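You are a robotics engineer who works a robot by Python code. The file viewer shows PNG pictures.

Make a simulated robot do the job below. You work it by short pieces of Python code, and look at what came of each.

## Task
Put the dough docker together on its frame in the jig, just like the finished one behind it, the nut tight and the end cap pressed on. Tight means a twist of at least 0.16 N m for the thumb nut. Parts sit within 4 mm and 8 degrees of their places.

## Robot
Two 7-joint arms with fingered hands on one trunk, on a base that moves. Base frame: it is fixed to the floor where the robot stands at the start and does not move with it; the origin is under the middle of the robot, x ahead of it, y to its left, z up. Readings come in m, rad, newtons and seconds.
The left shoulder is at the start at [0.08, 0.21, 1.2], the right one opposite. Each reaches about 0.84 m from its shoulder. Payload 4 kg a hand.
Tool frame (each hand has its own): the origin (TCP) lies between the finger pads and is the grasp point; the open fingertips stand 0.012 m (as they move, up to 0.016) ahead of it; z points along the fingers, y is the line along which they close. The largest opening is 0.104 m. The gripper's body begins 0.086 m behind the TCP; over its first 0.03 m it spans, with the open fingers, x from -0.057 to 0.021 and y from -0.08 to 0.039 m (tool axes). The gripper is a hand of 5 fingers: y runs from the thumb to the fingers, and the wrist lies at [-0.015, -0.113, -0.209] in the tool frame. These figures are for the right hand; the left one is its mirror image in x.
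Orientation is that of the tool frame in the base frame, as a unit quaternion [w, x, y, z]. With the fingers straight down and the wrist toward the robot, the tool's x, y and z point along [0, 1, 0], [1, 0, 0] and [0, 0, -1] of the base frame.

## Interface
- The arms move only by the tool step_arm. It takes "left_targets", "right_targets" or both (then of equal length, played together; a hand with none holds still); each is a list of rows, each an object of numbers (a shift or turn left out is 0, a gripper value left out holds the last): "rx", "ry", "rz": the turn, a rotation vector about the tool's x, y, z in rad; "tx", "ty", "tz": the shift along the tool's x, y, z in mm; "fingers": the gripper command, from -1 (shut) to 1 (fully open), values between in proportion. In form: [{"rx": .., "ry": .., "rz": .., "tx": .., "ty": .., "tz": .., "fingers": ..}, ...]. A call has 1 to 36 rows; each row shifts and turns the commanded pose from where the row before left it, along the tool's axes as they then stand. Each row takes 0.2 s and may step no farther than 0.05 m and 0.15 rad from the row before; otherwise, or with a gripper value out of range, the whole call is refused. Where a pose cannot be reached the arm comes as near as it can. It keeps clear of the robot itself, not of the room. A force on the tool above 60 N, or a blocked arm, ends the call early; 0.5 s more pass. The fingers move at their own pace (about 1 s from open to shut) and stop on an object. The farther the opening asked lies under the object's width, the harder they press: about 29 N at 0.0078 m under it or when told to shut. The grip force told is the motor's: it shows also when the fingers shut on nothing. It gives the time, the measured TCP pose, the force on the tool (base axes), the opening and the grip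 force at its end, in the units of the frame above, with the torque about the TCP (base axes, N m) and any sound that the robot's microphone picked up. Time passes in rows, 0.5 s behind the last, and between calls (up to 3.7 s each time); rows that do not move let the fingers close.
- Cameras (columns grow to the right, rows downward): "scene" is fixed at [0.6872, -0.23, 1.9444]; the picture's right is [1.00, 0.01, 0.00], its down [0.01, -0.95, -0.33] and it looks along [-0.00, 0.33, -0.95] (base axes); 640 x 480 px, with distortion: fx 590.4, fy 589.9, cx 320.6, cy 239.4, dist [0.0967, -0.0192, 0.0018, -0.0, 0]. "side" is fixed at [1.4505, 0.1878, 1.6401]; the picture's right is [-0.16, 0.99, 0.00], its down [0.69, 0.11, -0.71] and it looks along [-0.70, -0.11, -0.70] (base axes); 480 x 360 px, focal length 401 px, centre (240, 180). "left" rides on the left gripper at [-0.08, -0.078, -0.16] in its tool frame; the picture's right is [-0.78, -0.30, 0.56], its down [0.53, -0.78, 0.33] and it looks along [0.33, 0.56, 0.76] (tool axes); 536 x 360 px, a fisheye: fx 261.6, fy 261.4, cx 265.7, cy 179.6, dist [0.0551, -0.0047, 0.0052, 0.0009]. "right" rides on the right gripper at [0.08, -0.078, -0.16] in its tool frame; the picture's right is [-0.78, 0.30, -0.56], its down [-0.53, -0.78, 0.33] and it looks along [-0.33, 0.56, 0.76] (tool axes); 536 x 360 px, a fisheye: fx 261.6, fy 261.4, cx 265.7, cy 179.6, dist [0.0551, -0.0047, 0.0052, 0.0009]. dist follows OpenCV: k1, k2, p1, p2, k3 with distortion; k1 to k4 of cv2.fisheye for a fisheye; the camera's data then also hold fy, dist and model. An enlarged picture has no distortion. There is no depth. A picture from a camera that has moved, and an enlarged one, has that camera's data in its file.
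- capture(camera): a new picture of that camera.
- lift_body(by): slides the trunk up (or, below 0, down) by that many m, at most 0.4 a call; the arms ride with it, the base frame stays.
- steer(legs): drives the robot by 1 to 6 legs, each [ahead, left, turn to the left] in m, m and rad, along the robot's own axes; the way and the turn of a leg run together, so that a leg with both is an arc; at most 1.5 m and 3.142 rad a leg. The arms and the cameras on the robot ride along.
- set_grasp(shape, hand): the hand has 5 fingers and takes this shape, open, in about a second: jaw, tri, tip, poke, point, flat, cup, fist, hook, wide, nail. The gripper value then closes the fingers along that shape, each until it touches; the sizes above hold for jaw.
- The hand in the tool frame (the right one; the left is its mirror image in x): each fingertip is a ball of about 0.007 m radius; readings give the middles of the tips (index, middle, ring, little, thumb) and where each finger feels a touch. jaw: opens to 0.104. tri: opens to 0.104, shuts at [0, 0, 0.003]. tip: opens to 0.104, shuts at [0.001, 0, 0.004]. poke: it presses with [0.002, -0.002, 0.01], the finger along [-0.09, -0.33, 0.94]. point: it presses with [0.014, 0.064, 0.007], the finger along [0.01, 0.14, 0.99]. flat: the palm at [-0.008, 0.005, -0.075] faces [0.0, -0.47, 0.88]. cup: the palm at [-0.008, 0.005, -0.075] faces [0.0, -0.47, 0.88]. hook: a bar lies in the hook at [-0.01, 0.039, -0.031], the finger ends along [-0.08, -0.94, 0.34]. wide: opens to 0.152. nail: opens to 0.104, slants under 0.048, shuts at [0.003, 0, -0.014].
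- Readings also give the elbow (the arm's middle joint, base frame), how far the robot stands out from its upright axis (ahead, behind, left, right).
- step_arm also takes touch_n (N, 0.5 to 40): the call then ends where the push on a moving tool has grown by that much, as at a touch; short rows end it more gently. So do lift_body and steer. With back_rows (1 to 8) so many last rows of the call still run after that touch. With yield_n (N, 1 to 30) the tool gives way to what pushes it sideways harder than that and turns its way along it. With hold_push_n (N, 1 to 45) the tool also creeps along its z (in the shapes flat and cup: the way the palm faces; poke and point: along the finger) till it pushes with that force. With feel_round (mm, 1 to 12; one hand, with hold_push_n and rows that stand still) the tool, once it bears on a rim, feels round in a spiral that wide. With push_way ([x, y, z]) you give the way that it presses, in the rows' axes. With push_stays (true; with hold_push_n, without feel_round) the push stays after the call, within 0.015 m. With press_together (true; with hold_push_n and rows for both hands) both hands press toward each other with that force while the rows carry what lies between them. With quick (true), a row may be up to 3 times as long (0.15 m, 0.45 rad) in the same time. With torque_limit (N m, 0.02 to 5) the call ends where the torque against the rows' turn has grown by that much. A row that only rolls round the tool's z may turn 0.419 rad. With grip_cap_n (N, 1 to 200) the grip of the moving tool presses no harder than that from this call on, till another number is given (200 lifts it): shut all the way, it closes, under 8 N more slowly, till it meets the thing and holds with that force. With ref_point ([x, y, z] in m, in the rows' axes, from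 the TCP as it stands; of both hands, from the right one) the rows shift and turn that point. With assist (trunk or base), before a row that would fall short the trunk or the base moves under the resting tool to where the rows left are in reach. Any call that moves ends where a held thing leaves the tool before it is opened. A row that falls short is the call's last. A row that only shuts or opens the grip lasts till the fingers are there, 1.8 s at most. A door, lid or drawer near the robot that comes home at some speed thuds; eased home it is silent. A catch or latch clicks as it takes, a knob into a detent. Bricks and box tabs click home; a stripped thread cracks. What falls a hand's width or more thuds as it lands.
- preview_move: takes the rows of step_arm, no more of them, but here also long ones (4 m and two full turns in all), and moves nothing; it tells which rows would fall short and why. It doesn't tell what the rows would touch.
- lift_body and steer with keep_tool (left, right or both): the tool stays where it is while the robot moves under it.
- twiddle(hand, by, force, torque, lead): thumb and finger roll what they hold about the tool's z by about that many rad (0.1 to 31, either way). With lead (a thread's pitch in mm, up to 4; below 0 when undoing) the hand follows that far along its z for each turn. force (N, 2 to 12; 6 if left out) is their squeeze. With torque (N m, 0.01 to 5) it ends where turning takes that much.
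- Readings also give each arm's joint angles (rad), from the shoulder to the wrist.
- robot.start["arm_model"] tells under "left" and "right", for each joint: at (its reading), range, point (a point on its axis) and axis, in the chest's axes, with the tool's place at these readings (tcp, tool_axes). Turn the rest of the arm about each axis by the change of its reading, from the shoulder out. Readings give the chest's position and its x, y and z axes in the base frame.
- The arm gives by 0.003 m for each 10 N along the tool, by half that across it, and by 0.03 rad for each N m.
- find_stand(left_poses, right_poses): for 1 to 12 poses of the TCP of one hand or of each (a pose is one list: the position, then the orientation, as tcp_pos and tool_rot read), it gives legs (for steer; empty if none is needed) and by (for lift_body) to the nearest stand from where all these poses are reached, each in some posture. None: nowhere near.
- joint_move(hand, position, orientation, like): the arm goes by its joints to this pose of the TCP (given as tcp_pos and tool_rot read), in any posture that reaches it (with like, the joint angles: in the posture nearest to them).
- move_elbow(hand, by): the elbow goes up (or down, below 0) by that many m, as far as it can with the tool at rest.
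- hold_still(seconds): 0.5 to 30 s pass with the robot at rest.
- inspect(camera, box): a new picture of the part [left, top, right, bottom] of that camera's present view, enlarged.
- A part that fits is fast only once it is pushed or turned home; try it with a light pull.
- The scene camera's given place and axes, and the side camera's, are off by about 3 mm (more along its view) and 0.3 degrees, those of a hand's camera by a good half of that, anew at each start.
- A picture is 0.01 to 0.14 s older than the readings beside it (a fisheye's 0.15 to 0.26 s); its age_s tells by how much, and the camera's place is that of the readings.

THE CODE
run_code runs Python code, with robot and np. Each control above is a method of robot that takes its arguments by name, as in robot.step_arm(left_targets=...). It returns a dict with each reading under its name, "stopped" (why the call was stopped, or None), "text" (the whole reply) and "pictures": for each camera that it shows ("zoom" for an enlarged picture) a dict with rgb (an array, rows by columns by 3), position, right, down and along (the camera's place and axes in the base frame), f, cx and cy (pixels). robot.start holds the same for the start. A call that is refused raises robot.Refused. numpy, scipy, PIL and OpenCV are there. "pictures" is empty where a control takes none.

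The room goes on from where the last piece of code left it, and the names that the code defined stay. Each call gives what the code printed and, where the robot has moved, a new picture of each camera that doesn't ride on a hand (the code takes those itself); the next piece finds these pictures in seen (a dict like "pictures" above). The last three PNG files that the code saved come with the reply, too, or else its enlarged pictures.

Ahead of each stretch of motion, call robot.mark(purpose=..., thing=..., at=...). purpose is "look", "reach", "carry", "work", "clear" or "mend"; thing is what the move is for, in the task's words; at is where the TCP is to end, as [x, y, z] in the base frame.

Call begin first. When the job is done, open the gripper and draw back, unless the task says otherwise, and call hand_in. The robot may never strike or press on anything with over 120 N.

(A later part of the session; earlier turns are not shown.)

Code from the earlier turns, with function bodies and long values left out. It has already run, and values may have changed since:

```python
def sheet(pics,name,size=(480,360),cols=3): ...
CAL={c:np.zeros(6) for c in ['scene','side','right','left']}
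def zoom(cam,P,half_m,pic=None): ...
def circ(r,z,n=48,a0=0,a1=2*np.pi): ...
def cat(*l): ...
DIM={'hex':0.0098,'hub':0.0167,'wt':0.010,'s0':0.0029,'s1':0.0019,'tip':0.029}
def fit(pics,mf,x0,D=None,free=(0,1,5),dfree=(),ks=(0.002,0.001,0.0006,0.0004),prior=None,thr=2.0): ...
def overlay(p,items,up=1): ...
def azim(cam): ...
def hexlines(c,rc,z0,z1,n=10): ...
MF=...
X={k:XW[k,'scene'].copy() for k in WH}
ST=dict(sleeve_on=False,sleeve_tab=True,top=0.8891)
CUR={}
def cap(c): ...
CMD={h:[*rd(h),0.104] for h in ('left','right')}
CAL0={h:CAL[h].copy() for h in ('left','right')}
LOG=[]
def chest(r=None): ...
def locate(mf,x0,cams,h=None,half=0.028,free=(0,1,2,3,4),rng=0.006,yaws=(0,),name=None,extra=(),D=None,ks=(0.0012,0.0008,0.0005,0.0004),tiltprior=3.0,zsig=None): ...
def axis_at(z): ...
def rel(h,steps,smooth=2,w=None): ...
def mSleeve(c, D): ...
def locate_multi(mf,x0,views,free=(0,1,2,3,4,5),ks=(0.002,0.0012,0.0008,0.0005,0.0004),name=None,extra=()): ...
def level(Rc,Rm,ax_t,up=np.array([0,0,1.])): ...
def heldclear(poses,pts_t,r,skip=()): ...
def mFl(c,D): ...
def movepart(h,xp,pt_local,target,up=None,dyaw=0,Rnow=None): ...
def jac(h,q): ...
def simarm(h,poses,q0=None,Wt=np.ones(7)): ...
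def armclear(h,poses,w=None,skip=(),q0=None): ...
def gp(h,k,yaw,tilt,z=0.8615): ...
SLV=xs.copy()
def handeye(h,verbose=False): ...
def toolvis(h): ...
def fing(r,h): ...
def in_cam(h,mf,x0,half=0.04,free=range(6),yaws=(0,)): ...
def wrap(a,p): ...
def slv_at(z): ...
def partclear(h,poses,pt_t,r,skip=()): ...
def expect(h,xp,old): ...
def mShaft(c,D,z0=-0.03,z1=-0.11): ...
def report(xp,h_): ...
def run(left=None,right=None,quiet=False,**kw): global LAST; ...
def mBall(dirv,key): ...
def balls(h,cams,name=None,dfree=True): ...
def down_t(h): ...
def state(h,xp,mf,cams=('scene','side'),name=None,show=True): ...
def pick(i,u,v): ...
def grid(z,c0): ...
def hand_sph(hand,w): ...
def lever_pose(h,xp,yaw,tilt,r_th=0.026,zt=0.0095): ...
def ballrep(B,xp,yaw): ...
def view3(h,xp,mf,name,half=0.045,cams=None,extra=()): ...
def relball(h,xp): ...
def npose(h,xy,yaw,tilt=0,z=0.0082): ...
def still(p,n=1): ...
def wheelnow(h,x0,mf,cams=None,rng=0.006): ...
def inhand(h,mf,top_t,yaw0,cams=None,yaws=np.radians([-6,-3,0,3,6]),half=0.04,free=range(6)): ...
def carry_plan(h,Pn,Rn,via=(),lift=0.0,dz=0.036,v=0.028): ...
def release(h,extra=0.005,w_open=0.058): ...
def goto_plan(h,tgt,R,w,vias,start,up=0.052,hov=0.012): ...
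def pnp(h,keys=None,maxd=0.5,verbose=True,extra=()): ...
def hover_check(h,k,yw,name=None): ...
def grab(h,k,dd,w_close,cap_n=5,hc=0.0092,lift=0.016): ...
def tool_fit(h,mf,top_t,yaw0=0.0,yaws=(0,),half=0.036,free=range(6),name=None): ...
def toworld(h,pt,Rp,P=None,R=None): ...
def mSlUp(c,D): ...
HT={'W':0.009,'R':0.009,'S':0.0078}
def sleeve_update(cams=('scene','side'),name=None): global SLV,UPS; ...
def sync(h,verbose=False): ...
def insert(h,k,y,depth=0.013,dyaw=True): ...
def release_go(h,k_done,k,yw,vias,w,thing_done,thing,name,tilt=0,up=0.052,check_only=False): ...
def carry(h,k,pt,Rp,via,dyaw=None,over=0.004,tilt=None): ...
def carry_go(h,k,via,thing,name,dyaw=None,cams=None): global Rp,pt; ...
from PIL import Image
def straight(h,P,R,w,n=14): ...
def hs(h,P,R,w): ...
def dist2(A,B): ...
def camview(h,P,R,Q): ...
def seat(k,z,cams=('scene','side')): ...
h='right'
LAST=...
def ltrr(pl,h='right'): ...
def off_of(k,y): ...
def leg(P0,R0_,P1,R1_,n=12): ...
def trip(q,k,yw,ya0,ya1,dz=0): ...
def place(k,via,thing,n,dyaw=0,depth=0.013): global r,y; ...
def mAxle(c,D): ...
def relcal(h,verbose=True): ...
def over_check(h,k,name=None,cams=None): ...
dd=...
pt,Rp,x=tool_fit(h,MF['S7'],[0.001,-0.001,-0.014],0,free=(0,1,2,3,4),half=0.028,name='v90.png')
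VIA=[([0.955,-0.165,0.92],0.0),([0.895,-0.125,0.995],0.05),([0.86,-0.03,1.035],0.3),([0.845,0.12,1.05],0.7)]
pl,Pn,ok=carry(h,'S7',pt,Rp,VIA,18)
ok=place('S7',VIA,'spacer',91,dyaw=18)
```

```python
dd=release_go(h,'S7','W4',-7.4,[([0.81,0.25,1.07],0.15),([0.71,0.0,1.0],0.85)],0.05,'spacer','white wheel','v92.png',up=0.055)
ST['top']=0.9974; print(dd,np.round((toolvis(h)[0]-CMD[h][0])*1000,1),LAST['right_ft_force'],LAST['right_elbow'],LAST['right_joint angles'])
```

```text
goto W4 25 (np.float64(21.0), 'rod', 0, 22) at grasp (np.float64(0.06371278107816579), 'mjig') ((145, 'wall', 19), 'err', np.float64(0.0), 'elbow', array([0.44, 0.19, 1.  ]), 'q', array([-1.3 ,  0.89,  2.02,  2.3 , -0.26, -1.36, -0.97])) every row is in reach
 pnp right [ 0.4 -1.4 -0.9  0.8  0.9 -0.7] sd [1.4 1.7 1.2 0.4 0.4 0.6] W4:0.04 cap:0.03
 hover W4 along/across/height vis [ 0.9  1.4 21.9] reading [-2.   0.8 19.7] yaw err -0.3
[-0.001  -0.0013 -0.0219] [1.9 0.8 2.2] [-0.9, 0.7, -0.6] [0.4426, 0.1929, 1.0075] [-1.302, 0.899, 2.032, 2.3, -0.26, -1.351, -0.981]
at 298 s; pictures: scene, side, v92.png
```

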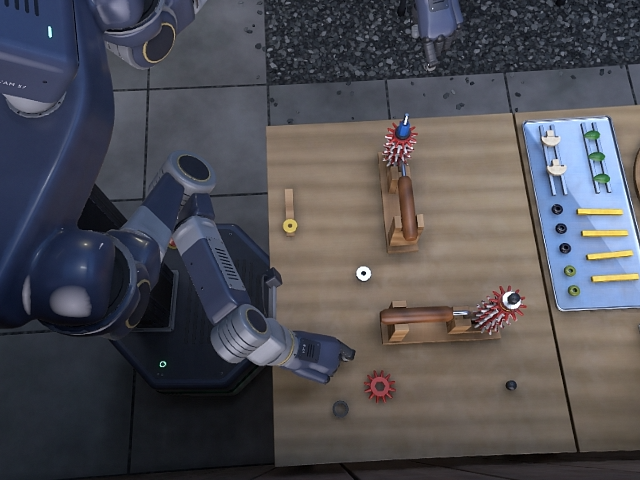

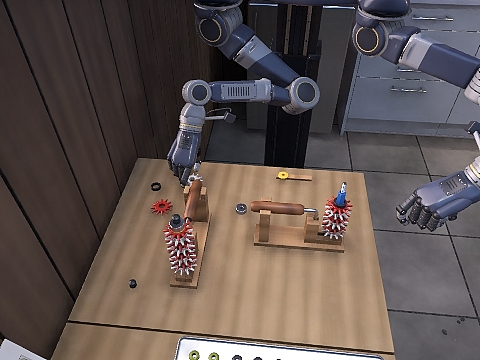

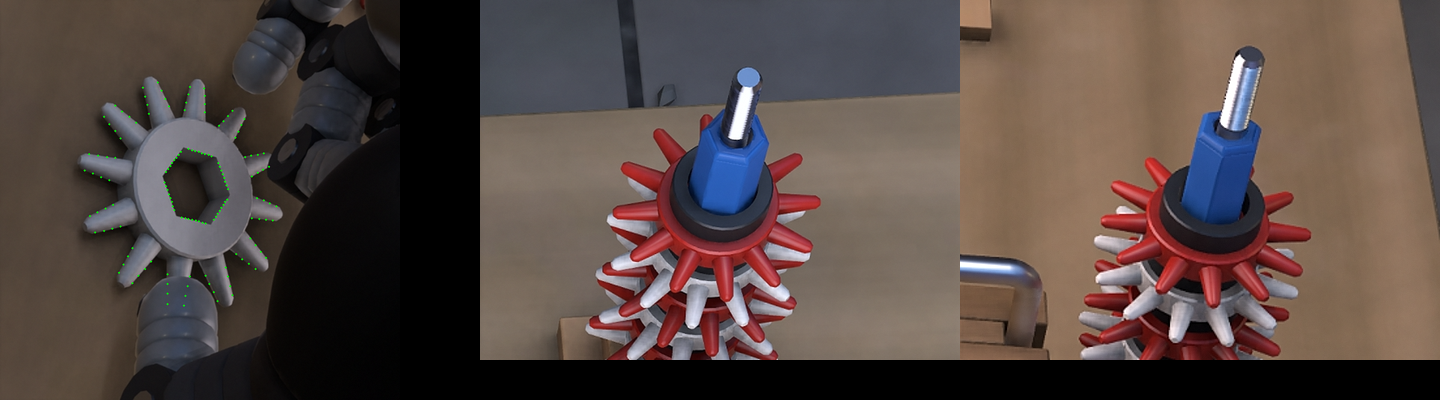

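```python
dd[2]=-0.0213
r=grab(h,'W4',dd,0.026,hc=0.0075)
pt,Rp,x=tool_fit(h,MF['W4'],[0.001,0.0,-0.0145],X['W4'][5],yaws=np.radians([-4,0,4]),name='v93.png')
sleeve_update(name='v93b.png'); xs,_=seat('R3',0.9894)
VIA=[([0.688,-0.055,0.92],0.05),([0.73,0.09,1.02],0.5)]
pl,Pn,ok=carry(h,'W4',pt,Rp,VIA,10); print(ok,ltrr(pl),np.round(Pn,4))
```

```text
pressed 0 [0.6, -0.7, 4.1] [0.6801, -0.0767, 0.8448] [[4.0, 30.0, -5.0], [-3.0, -28.0, -6.0]]
  shut 0 0.0424 4.7 [[0.4, 28.2, -13.8], [1.3, -28.0, -14.7]]
  lifted 0.0423 4.8 [[0.4, 28.2, -13.8], [1.3, -28.0, -14.7]] [[1.0, 26.0, -10.0], [5.0, -25.0, -10.0]]
  in hand: top [  0.7   0.5 -14.7] axis [-0.012  0.015 -1.   ] [(117, 144, 0.053)]
  sleeve top [ 0.69 -0.46] yaw 46.8 tilt [0.54 0.33] [(76, 84, 0.038), (60, 84, 0.043)] rod [ 0.14 -0.03] [(24, 24, 0.035), (19, 24, 0.087)]
  seat R3 top z 0.9892 expected 0.9894 off [-0.  -0.1] yaw 48.6 [(92, 144, 0.072), (77, 144, 0.079)]
  carry 28 turn 11.0 yaw there 4 (np.float64(25.1), 'rod', 19, 20) (18.9, 'rod', 19) ((145, 'wall', 0), 'err', np.float64(0.0), 'elbow', array([0.44, 0.24, 1.11]), 'q', array([-1.35,  1.35,  1.09,  1.27, -1.28, -1.31,  0.14])) every row is in reach
True 94 [0.8302 0.3035 1.0225]
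at 303 s; pictures: scene, side, v93.png, v93b.png
```

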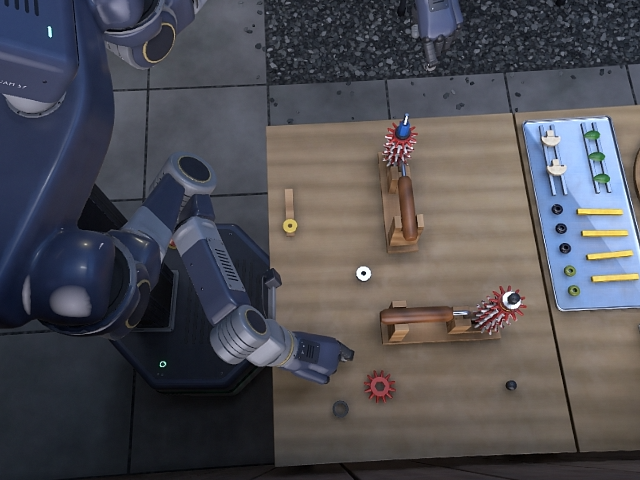

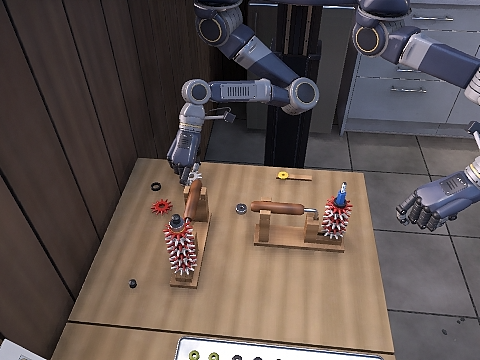

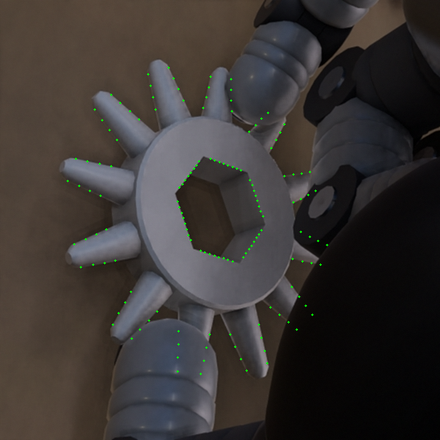

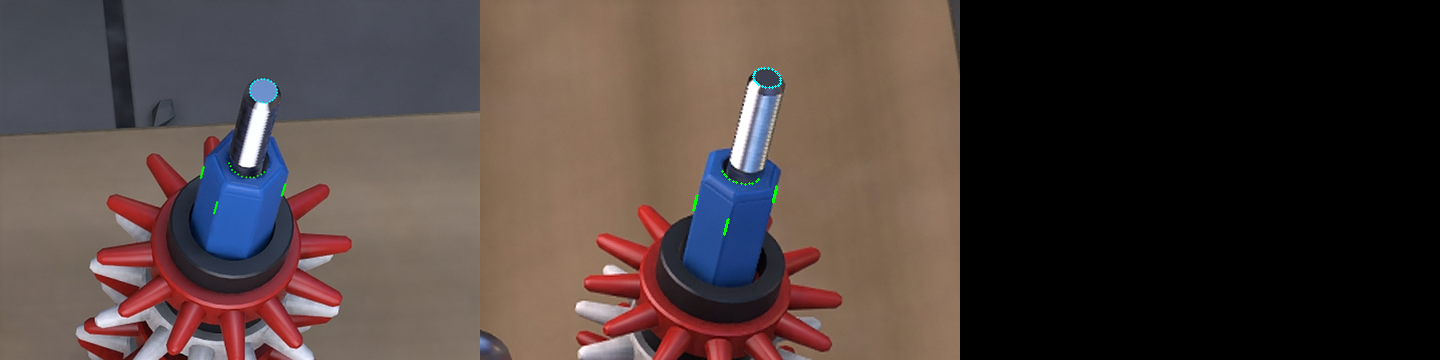

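```python
ok=place('W4',VIA,'white wheel',94,dyaw=10,depth=0.016)
for yw in (-12,-20,-30):
    release_go(h,'W4','S5',yw,[([0.815,0.25,1.075],0.15),([0.73,-0.03,1.02],0.8),([0.72,-0.15,0.96],1)],0.038,'white wheel','spacer','v77.png',up=0.058,check_only=True)
```

```text
carry 28 turn 11.0 yaw there 4 (np.float64(25.1), 'rod', 19, 20) (18.9, 'rod', 19) ((145, 'wall', 0), 'err', np.float64(0.0), 'elbow', array([0.44, 0.24, 1.11]), 'q', array([-1.35,  1.35,  1.09,  1.27, -1.28, -1.31,  0.14])) every row is in reach
  there 0.0414 4.8 [0.1, -0.6, -0.4]
 pnp right [ 0.5 -2.1 -1.1  1.   0.5 -1.7] sd [2.4 2.4 2.5 0.4 0.4 1.1] rodflat:0.02
  relcal right [-0.02  0.05] [(39, 40, 0.039)] 23 True
  in hand: top [  0.5  -0.2 -14.6] axis [-0.095 -0.006 -0.995] [(110, 144, 0.031)]
 bottom off axis mm [-0.01  1.08] over sleeve top 5.4 over collar 141.6 yaw err -0.1 tilt [ 5.4 -0.4]
  stereo [(114, 144, 0.033), (40, 144, 0.154)] bottom off axis mm [-0.15  1.23] over sleeve top 5.6 over collar 141.8 yaw err -0.1 tilt [ 5.4 -0.4]
  vis-cmd [1.9 0.6 2.5]
t=310.9 stopped=stopped in row 7 (right hand): the force on the tool changed by as much as was asked; the commanded pose now lies on the row's line, as far along as the tool got
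 right: P=[0.8309 0.3033 1.0109] P-cmd=[0. 0. 0.] rot-cmd=[0. 0. 0.] F=[0.1, 2.7, -0.5] w=0.0414 grip=4.5 elbow=[0.441, 0.2424, 1.1001]
  > right_touch: [[0.0011, 0.025, -0.0101], -, -, -, [0.0031, -0.0245, -0.0092]]
  inserted stopped in row 7 (right hand): the force on the tool changed by as much as was asked; the commanded pose now lies on the row's line, as far along as the tool got [0.1, 2.7, -0.5] 0.0414 4.5
  goto S5 28 (np.float64(27.7), 'rod', 0, 25) at grasp (np.float64(0.03108101153566091), 'wall') ((58, 'wall', 22), 'err', np.float64(0.0), 'elbow', array([0.59, 0.14, 1.05]), 'q', array([-0.68,  1.07,  1.84,  2.08, -0.39, -1.41, -1.29])) every row is in reach
  goto S5 28 (np.float64(27.7), 'rod', 0, 25) at grasp (np.float64(0.030580135202274775), 'wall') ((74, 'wall', 22), 'err', np.float64(0.0), 'elbow', array([0.57, 0.15, 1.03]), 'q', array([-0.77,  1.03,  1.84,  2.1 , -0.41, -1.31, -1.09])) every row is in reach
  goto S5 28 (np.float64(27.7), 'rod', 0, 25) at grasp (np.float64(0.030491478230822495), 'wall') ((92, 'wall', 22), 'err', np.float64(0.0), 'elbow', array([0.54, 0.16, 1.02]), 'q', array([-0.88,  0.98,  1.82,  2.11, -0.49, -1.21, -0.81])) every row is in reach
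at 311 s; pictures: scene, side, v94.png, v94b.png
```

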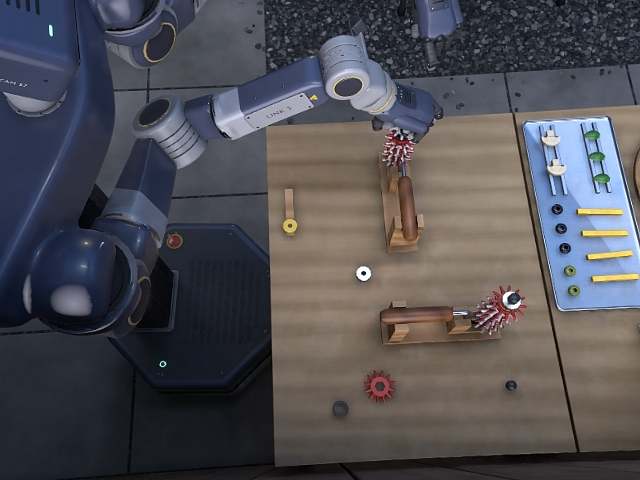

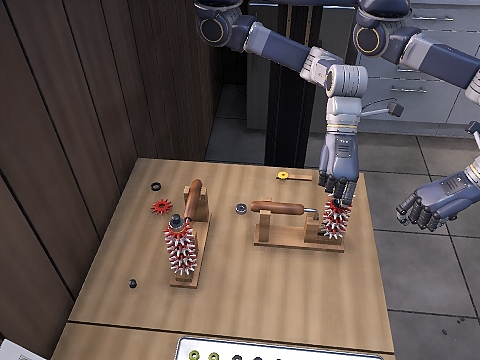

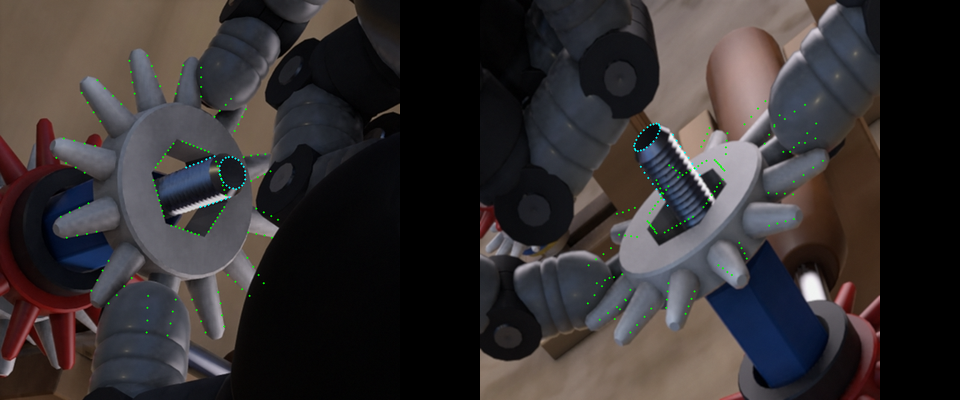

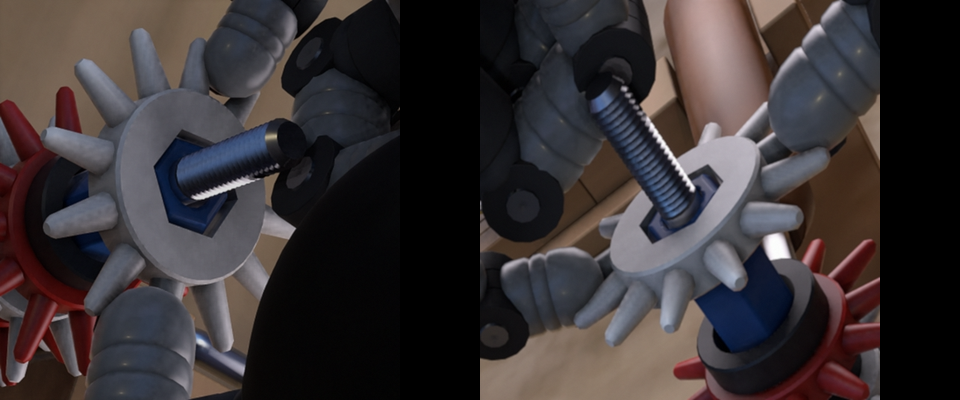

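```python
sync(h,True); P,R,w=CMD[h]
r=run(right=[(P+[0,0.001,-0.001],R,w),(P+[0,0.0015,-0.004],R,w),(P+[0,0.0015,-0.007],R,w)],touch_n=4,quiet=True); print(r['stopped'],r['right_ft_force'],r['right_width'])
cap('left'); cap('right'); sheet([zoom(c,SLV[:3],0.033,CUR[c]) for c in ('right','left')],'v95.png',size=(480,400),cols=2)
```

```text
sync right meas-cmd [ 0.5  1.2 -0.2] [-3.8 -3.7 -2. ]
None [-0.2, 0.6, 0.1] 0.0414
at 312 s; pictures: scene, side, v95.png
```

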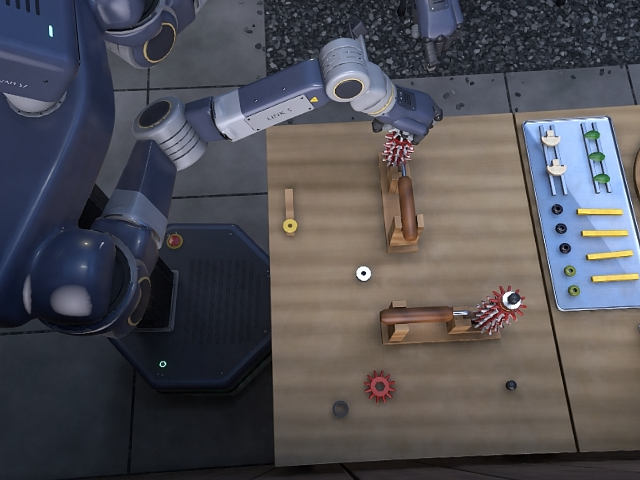

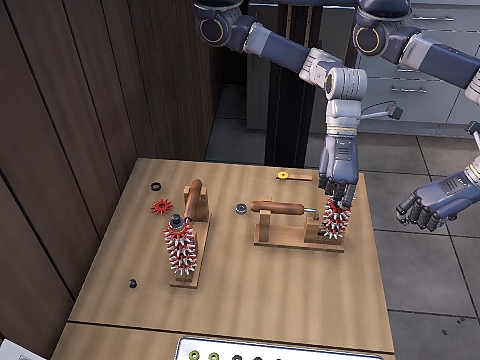

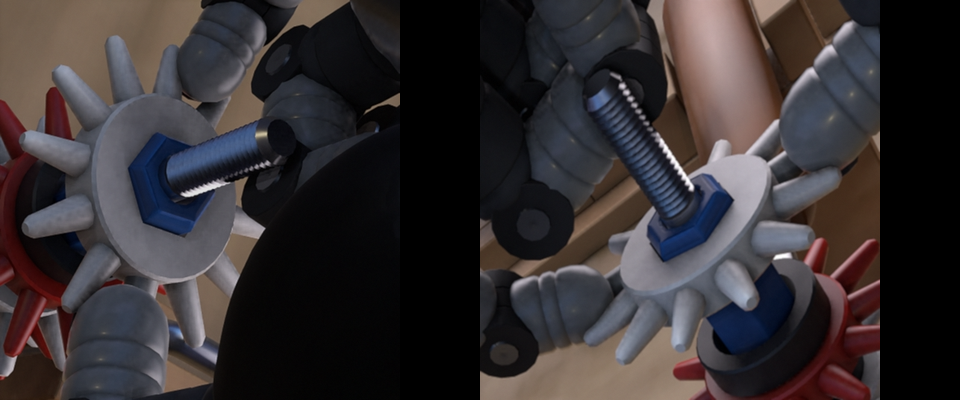

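```python
def over_check(h,k,name=None,cams=None):
    o='left' if h=='right' else 'right'
    pnp(h,extra=['rodflat']); mf=MF[k]; _,d=relcal(h); LOG[-1]['C']=LOG[-1]['C']-d
    if cams and o in cams: cap(o); CAL[o]=CAL0[o].copy()
    xe=toworld(h,pt,Rp,*toolvis(h))
    p2,R2,x=tool_fit(h,mf,pt,xe[5],yaws=np.radians([-4,0,4]) if k[0] in 'WR' else (0,),free=range(6) if k[0] in 'WR' else (0,1,2,3,4),half=0.036 if k[0] in 'WR' else 0.026)
    report(x,HT[k[0]])
    zs=[zoom(c,x[:3],0.036 if k[0] in 'WR' else 0.026,CUR[c] if c in('left','right') else None) for c in (cams or (h,'scene'))]
    u=x[:3]-LOG[-1]['C']; u/=np.linalg.norm(u); best=None
    for s in (0,1.2,-1.2,2.4,-2.4,3.6):
        y,_,q,_=fit(zs,mf,x+np.r_[u*s*1e-3,0,0,0],free=(0,1,2),ks=(0.0010,0.0007,0.0005,0.0004)); sc=sum(a[0] for a in q)
        if best is None or sc>best[0]+2: best=(sc,y,q)
    _,y,q=best; print('  stereo',q,end=''); report(y,HT[k[0]])
    if name: sheet([overlay(z,[(mf,y,DIM),(mAxle,SLV,DIM)]) for z in zs],name,size=(480,400),cols=2)
    return x,y,p2,R2
dd=release_go(h,'W4','S5',-16,[([0.815,0.25,1.075],0.15),([0.73,-0.03,1.02],0.8),([0.72,-0.15,0.96],1)],0.038,'white wheel','spacer','v96.png',up=0.058)
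ST['top']=1.0062; print(dd,np.round((toolvis(h)[0]-CMD[h][0])*1000,1),LAST['right_ft_force'],LAST['right_elbow'],LAST['right_joint angles'])
x,zs=seat('W4',1.0062)
```

```text
goto S5 28 (np.float64(24.4), 'rod', 0, 25) at grasp (np.float64(0.03071937355373168), 'wall') ((66, 'wall', 22), 'err', np.float64(0.0), 'elbow', array([0.58, 0.15, 1.04]), 'q', array([-0.73,  1.04,  1.84,  2.09, -0.39, -1.36, -1.19])) every row is in reach
 pnp right [ 1.  -2.4 -0.7  1.1  1.6 -1.3] sd [1.9 2.  0.8 0.4 0.4 0.2] S5:0.05 R4:0.05
 hover S5 along/across/height vis [ 0.2  0.3 22.9] reading [-2.2 -0.6 21.3] yaw err -0.0
[-0.0003 -0.0002 -0.0229] [ 1.2 -0.1  3.2] [0.1, -0.5, 0.6] [0.5806, 0.1459, 1.0417] [-0.721, 1.049, 1.845, 2.107, -0.389, -1.375, -1.208]
  seat W4 top z 1.0061 expected 1.0062 off [-0.2 -0.4] yaw 46.3 [(106, 144, 0.093), (79, 144, 0.091)]
at 319 s; pictures: scene, side, v96.png
```

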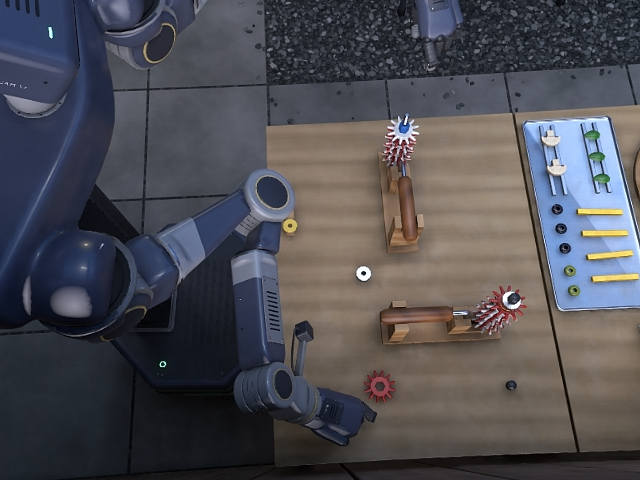

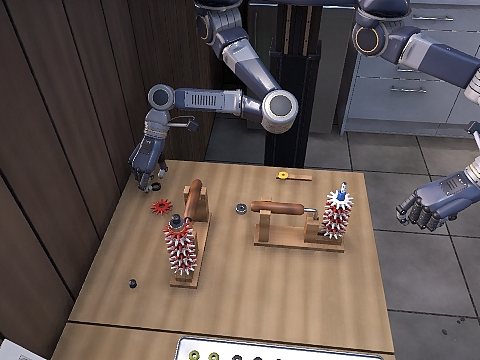

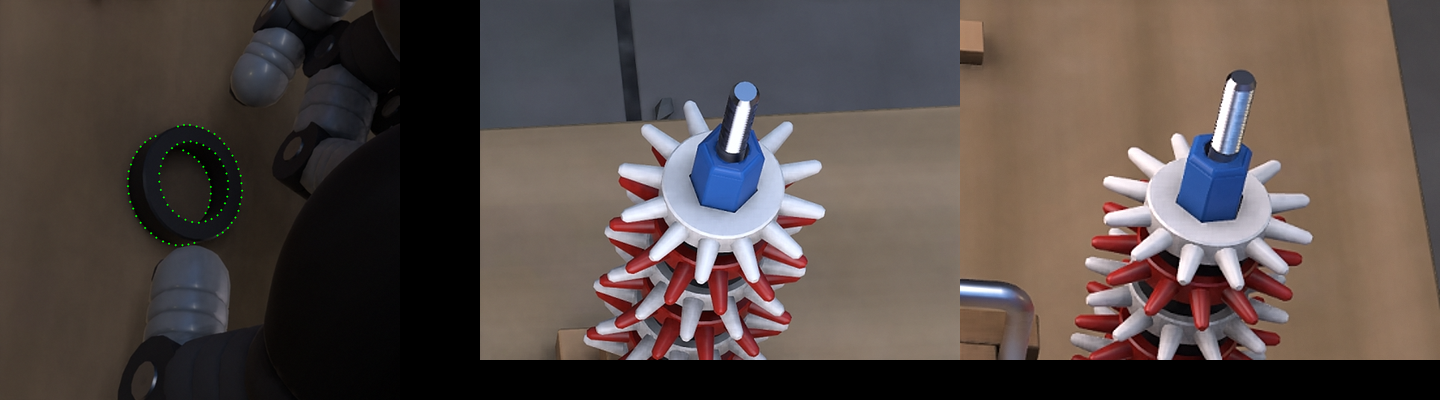

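```python
dd[2]=-0.0222
r=grab(h,'S5',dd,0.012,hc=0.006)
pt,Rp,x=tool_fit(h,MF['S5'],[0.001,-0.001,-0.014],0,free=(0,1,2,3,4),half=0.028,name='v97.png')
sleeve_update()
VIA=[([0.72,-0.15,0.92],0.0),([0.725,-0.04,1.0],0.2),([0.77,0.13,1.05],0.65)]
pl,Pn,ok=carry(h,'S5',pt,Rp,VIA,24); print(ok,ltrr(pl),np.round(Pn,4))
```

```text
pressed 0 [-0.1, -0.6, 2.8] [0.7185, -0.1687, 0.843] [[5.0, 23.0, -8.0], [0.0, -23.0, -6.0]]
  shut 0 0.0216 5.0 [[3.3, 16.7, -13.5], [2.5, -19.8, -14.9]]
  lifted 0.0214 4.7 [[3.8, 17.3, -13.2], [2.5, -19.8, -14.9]] [[3.0, 13.0, -13.0], [1.0, -14.0, -12.0]]
  in hand: top [  0.5  -1.3 -13.6] axis [-0.003  0.004 -1.   ] [(72, 92, 0.056)]
  sleeve top [ 0.41 -0.88] yaw 50.1 tilt [0.78 0.2 ] [(73, 84, 0.067), (68, 84, 0.072)] rod [ 0.17 -0.17] [(24, 24, 0.031), (15, 24, 0.096)]
  carry 31 turn 24.0 yaw there 8 (np.float64(20.6), 'rod', 22, 23) (17.7, 'rod', 22) ((66, 'wall', 0), 'err', np.float64(0.0), 'elbow', array([0.44, 0.25, 1.12]), 'q', array([-1.35,  1.38,  1.13,  1.29, -1.26, -1.28,  0.02])) every row is in reach
True 91 [0.8317 0.3036 1.0225]
at 324 s; pictures: scene, side, v97.png
```

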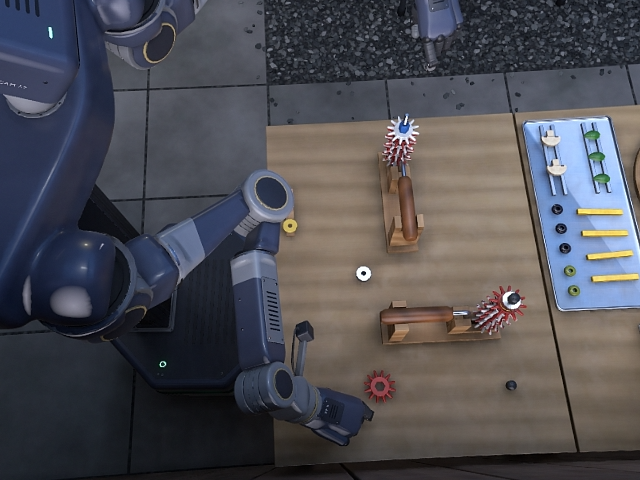

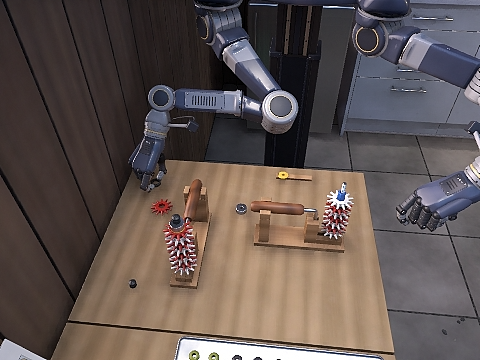

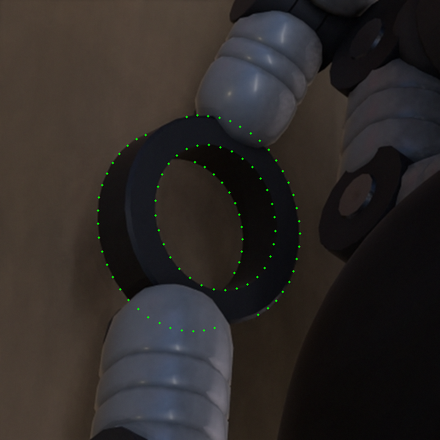

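```python
ok=place('S5',VIA,'spacer',98,dyaw=24,depth=0.013)
for yw in (2.8,-27.2):
    release_go(h,'S5','R4',yw,[([0.825,0.25,1.07],0.15),([0.795,-0.04,1.035],0.8),([0.79,-0.12,0.99],1)],0.05,'spacer','red wheel','v77.png',up=0.055,check_only=True)
cap('left'); cap('side'); 
xw,_,q,_=fit([zoom('left',slv_at(1.006),0.04,CUR['left']),zoom('side',slv_at(1.006),0.04)],MF['W4'],np.r_[slv_at(1.0061),0,0,np.radians(47)],free=(0,1,5)); print(np.degrees(xw[5]),q)
```

```text
carry 31 turn 24.0 yaw there 8 (np.float64(20.6), 'rod', 22, 23) (17.7, 'rod', 22) ((66, 'wall', 0), 'err', np.float64(0.0), 'elbow', array([0.44, 0.25, 1.12]), 'q', array([-1.35,  1.38,  1.13,  1.29, -1.26, -1.28,  0.02])) every row is in reach
  there 0.0221 5.0 [-1.1, 0.2, 0.6]
 pnp right [ 1.2 -2.5 -1.1  1.6  1.4 -2. ] sd [2.4 2.4 2.5 0.4 0.4 1.1] rodflat:0.02
  relcal right [-0.03 -0.04] [(38, 40, 0.037)] 22 True
  in hand: top [  0.6  -2.  -14.3] axis [ 0.001 -0.034 -0.999] [(56, 92, 0.071)]
 bottom off axis mm [-0.14 -0.26] over sleeve top 5.1 over collar 141.3 yaw err -26.2 tilt [ 0.1 -2.2]
  stereo [(60, 92, 0.069), (66, 92, 0.091)] bottom off axis mm [-0.13 -0.29] over sleeve top 5.0 over collar 141.2 yaw err -26.2 tilt [ 0.1 -2.2]
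  vis-cmd [ 1.6 -0.3  1.4]
  inserted None [0.4, -0.3, 0.0] 0.0221 5.4
  goto R4 27 (np.float64(23.2), 'rod', 0, 24) at grasp (np.float64(0.05557188797172294), 'mjig') ((63, 'wall', 21), 'err', np.float64(0.0), 'elbow', array([0.6 , 0.14, 1.06]), 'q', array([-0.66,  1.14,  1.73,  1.87, -0.48, -1.4 , -1.37])) every row is in reach
  goto R4 27 (np.float64(23.4), 'rod', 0, 24) at grasp (np.float64(0.03236071849842978), 'mjig') ((106, 'mjig', 24), 'err', np.float64(0.0), 'elbow', array([0.54, 0.17, 1.03]), 'q', array([-0.9 ,  1.02,  1.68,  1.91, -0.66, -1.11, -0.61])) every row is in reach
46.37316408162465 [(73, 144, 0.096), (39, 144, 0.147)]
at 332 s; pictures: scene, side, v98.png, v98b.png
```

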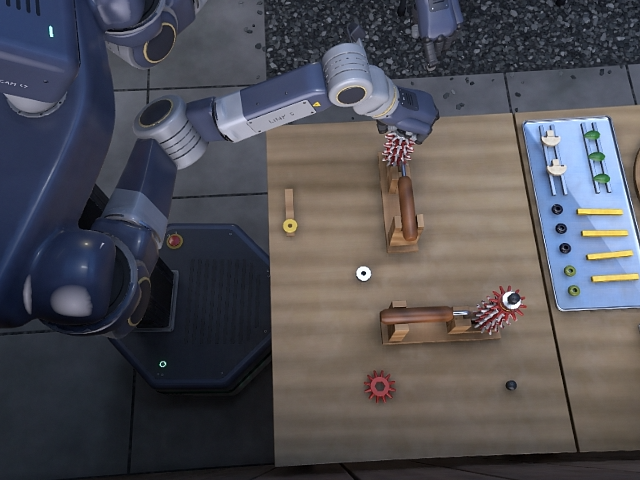

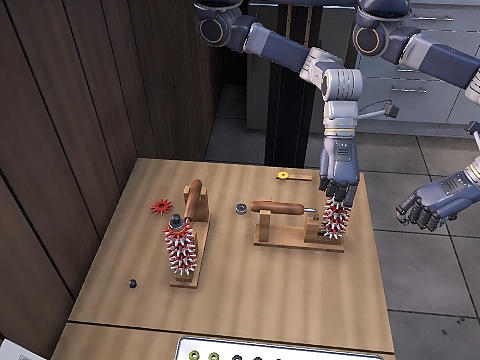

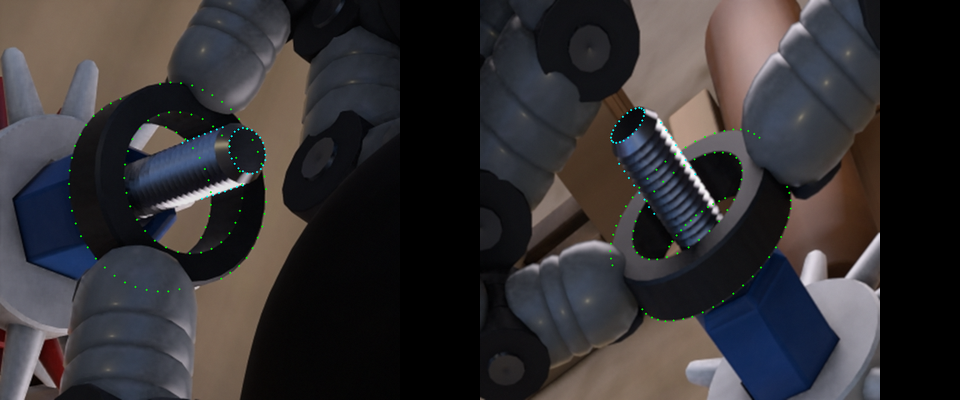

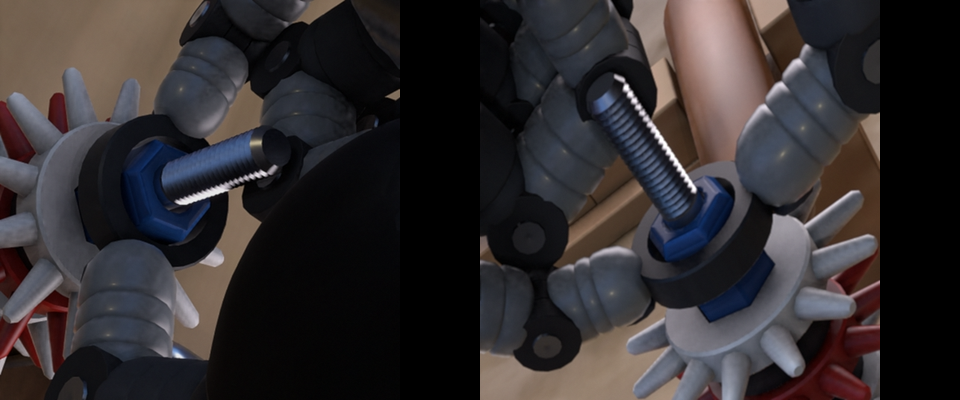

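```python
dd=release_go(h,'S5','R4',2.8,[([0.825,0.25,1.07],0.15),([0.795,-0.04,1.035],0.8),([0.79,-0.12,0.99],1)],0.05,'spacer','red wheel','v99.png',up=0.055)
ST['top']=1.0141; print(dd,np.round((toolvis(h)[0]-CMD[h][0])*1000,1),LAST['right_ft_force'],LAST['right_elbow'],LAST['right_joint angles'])
x,zs=seat('S5',1.0141); x,zs=seat('W4',1.0061)
```

```text
goto R4 27 (np.float64(23.2), 'rod', 0, 24) at grasp (np.float64(0.05557188797172294), 'mjig') ((63, 'wall', 21), 'err', np.float64(0.0), 'elbow', array([0.6 , 0.14, 1.06]), 'q', array([-0.66,  1.14,  1.73,  1.87, -0.48, -1.4 , -1.37])) every row is in reach
 pnp right [-0.1 -2.4 -1.3  1.5  1.2 -2.3] sd [1.7 1.8 1.3 0.4 0.4 0.5] R4:0.05 cap:0.05
 hover R4 along/across/height vis [ 1.5  0.3 22.6] reading [-0.8 -0.7 21. ] yaw err 0.1
[-0.0015 -0.0003 -0.0226] [ 2.4 -0.2  2.9] [0.7, -0.2, 0.2] [0.6015, 0.137, 1.0606] [-0.654, 1.134, 1.731, 1.878, -0.476, -1.407, -1.367]
  seat S5 top z 1.0138 expected 1.0141 off [ 0.2 -0.1] yaw 50.1 [(66, 92, 0.051), (57, 92, 0.092)]
  seat W4 top z 1.0061 expected 1.0061 off [ 0.1 -0.1] yaw 46.1 [(82, 144, 0.09), (59, 144, 0.119)]
at 340 s; pictures: scene, side, v99.png
```

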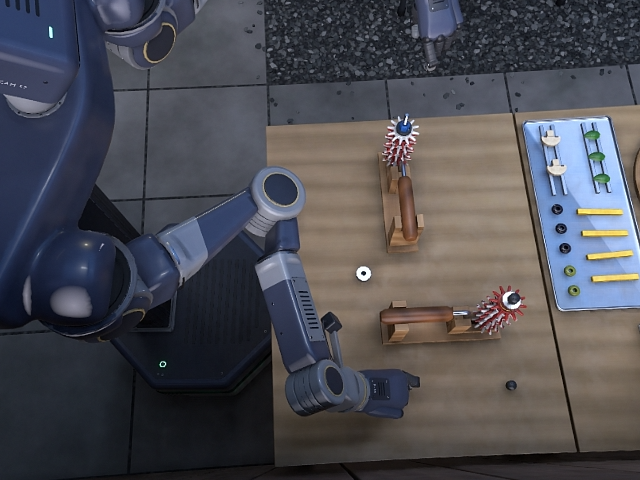

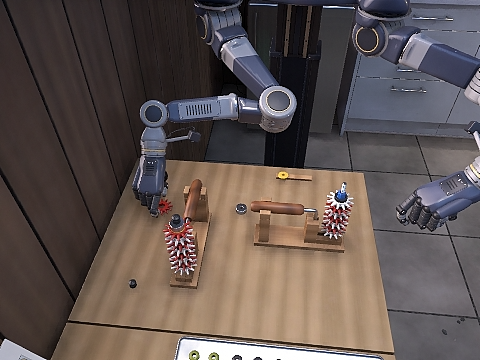

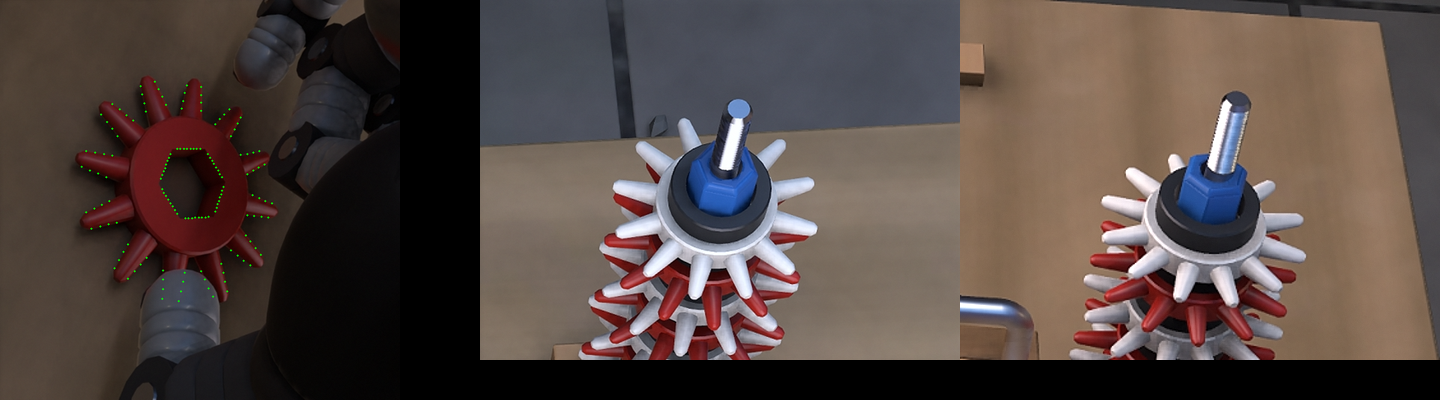

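```python
dd[2]=-0.0218
r=grab(h,'R4',dd,0.026,hc=0.0075)
pt,Rp,x=tool_fit(h,MF['R4'],[0.001,0.0,-0.0145],X['R4'][5],yaws=np.radians([-4,0,4]),name='v100.png')
def mSlUp(c,D):
    a=azim(c); return cat(circ(D['sl_b'],0,12,a-1.2,a+1.2),hexlines(c,D['sl_c'],-0.004,-0.0085,12))
cap('left'); CAL['left']=CAL0['left'].copy(); SLV[5]=np.radians(47); SLV[3:5]=np.radians([0.5,0.2])
sleeve_update(cams=('scene','side','left'),name='v100b.png')
```

```text
pressed 0 [0.0, 0.7, 4.2] [0.7882, -0.13, 0.8454] [[4.0, 30.0, -5.0], [-3.0, -28.0, -4.0]]
  shut 0 0.042 5.0 [[1.1, 27.8, -13.4], [0.8, -28.5, -14.7]]
  lifted 0.0413 5.1 [[1.4, 27.8, -12.9], [0.8, -28.5, -14.7]] [[-1.0, 25.0, -9.0], [2.0, -26.0, -10.0]]
  in hand: top [ -0.2   0.4 -13.4] axis [ 0.009  0.01  -1.   ] [(111, 144, 0.044)]
  sleeve top [ 0.46 -0.82] yaw 46.1 tilt [0.69 0.22] [(38, 48, 0.033), (46, 48, 0.033), (28, 48, 0.122)] rod [ 0.17 -0.14] [(24, 24, 0.053), (19, 24, 0.08), (16, 24, 0.074)]
at 344 s; pictures: scene, side, v100.png, v100b.png
```

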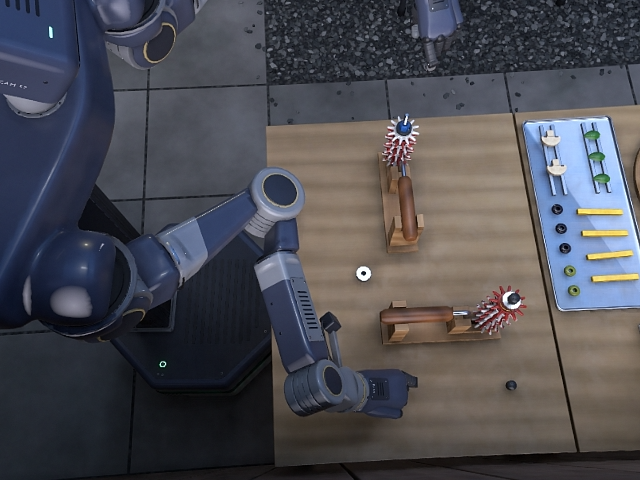

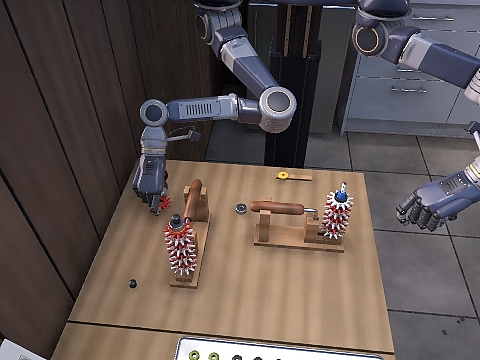

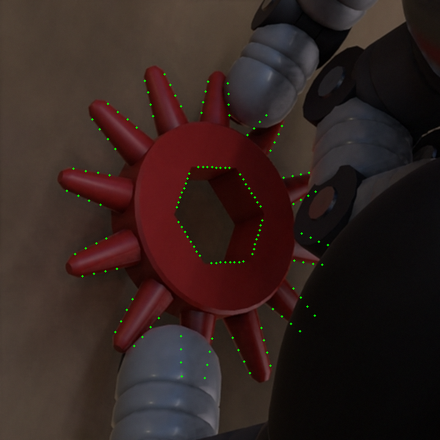

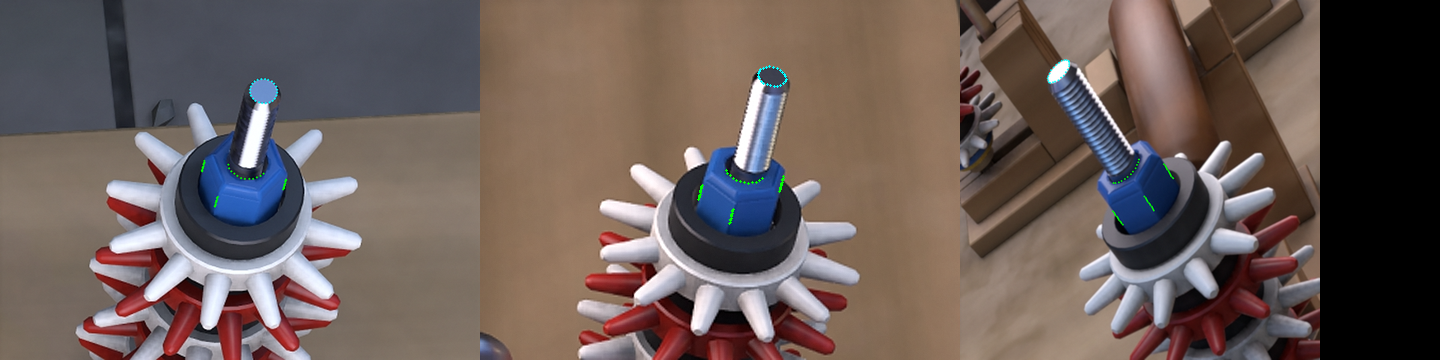

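```python
VIA=[([0.79,-0.122,0.95],0.0),([0.79,-0.06,1.025],0.2),([0.805,0.12,1.05],0.65)]
for dy in (-15,45):
    pl,Pn,ok=carry(h,'R4',pt,Rp,VIA,dy); print(ok,ltrr(pl),np.round(Pn,4))
Image.fromarray(seen['side']['rgb']).save('v59.png')
```

```text
carry 31 turn -16.6 yaw there -14 (np.float64(28.3), 'rod', 22, 23) (18.7, 'rod', 22) ((63, 'wall', 0), 'err', np.float64(0.0), 'elbow', array([0.45, 0.24, 1.11]), 'q', array([-1.32,  1.36,  1.03,  1.13, -1.47, -1.39,  0.54])) every row is in reach
True 74 [0.8299 0.3043 1.0238]
  carry 30 turn 43.4 yaw there 46 (np.float64(23.2), 'rod', 21, 22) (19.2, 'rod', 21) ((63, 'wall', 0), 'err', np.float64(0.0), 'elbow', array([0.48, 0.24, 1.13]), 'q', array([-1.22,  1.42,  1.2 ,  1.32, -0.85, -1.44, -0.79])) every row is in reach
True 67 [0.8303 0.3041 1.0238]
at 344 s; pictures: scene, side, v59.png
```

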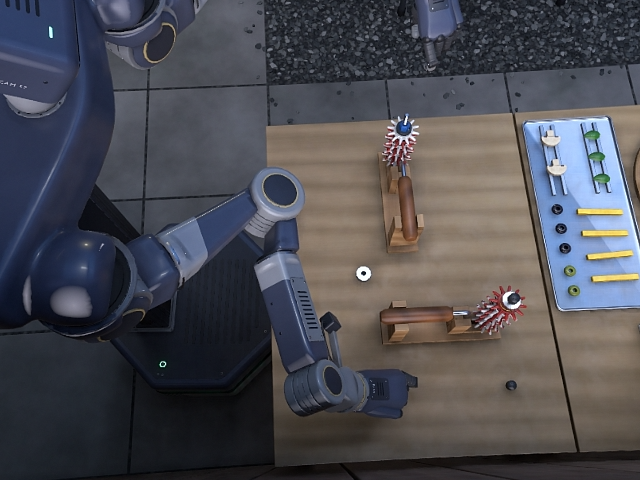

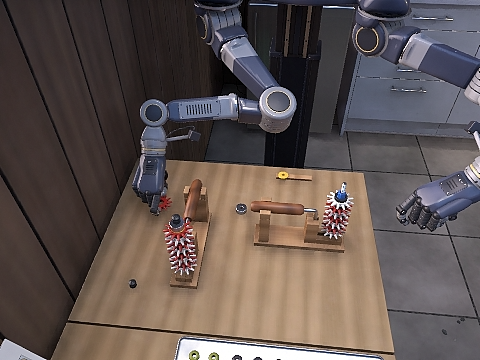

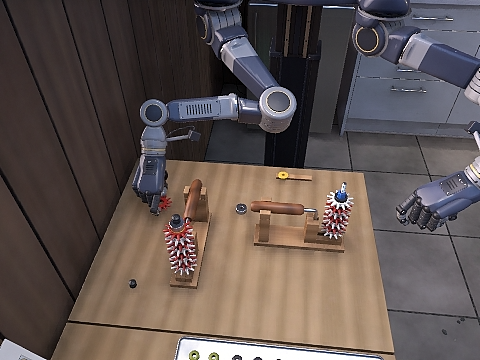

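```python
ok=place('R4',VIA,'red wheel',101,dyaw=45,depth=0.010)
print(ok)
```

```text
carry 30 turn 43.4 yaw there 46 (np.float64(23.2), 'rod', 21, 22) (19.2, 'rod', 21) ((63, 'wall', 0), 'err', np.float64(0.0), 'elbow', array([0.48, 0.24, 1.13]), 'q', array([-1.22,  1.42,  1.2 ,  1.32, -0.85, -1.44, -0.79])) every row is in reach
  there 0.0409 4.9 [-0.3, 0.1, 0.6]
 pnp right [ 1.5 -2.4 -1.1  1.4  1.8 -2. ] sd [2.4 2.4 2.5 0.4 0.4 1.1] rodflat:0.02
  relcal right [-0.08  0.03] [(33, 40, 0.03)] 21 True
  in hand: top [  0.1  -1.1 -14.4] axis [-0.078 -0.009 -0.997] [(110, 144, 0.044)]
 bottom off axis mm [-1.47  0.34] over sleeve top 3.5 over collar 139.7 yaw err -0.1 tilt [3.5 2.8]
  stereo [(114, 144, 0.044), (69, 144, 0.129)] bottom off axis mm [-1.34  0.33] over sleeve top 3.3 over collar 139.5 yaw err -0.1 tilt [3.5 2.8]
  vis-cmd [ 1.2  0.4 -0.5]
  inserted None [0.2, 0.5, 0.7] 0.0409 5.5
True
at 352 s; pictures: scene, side, v101.png, v101b.png
```

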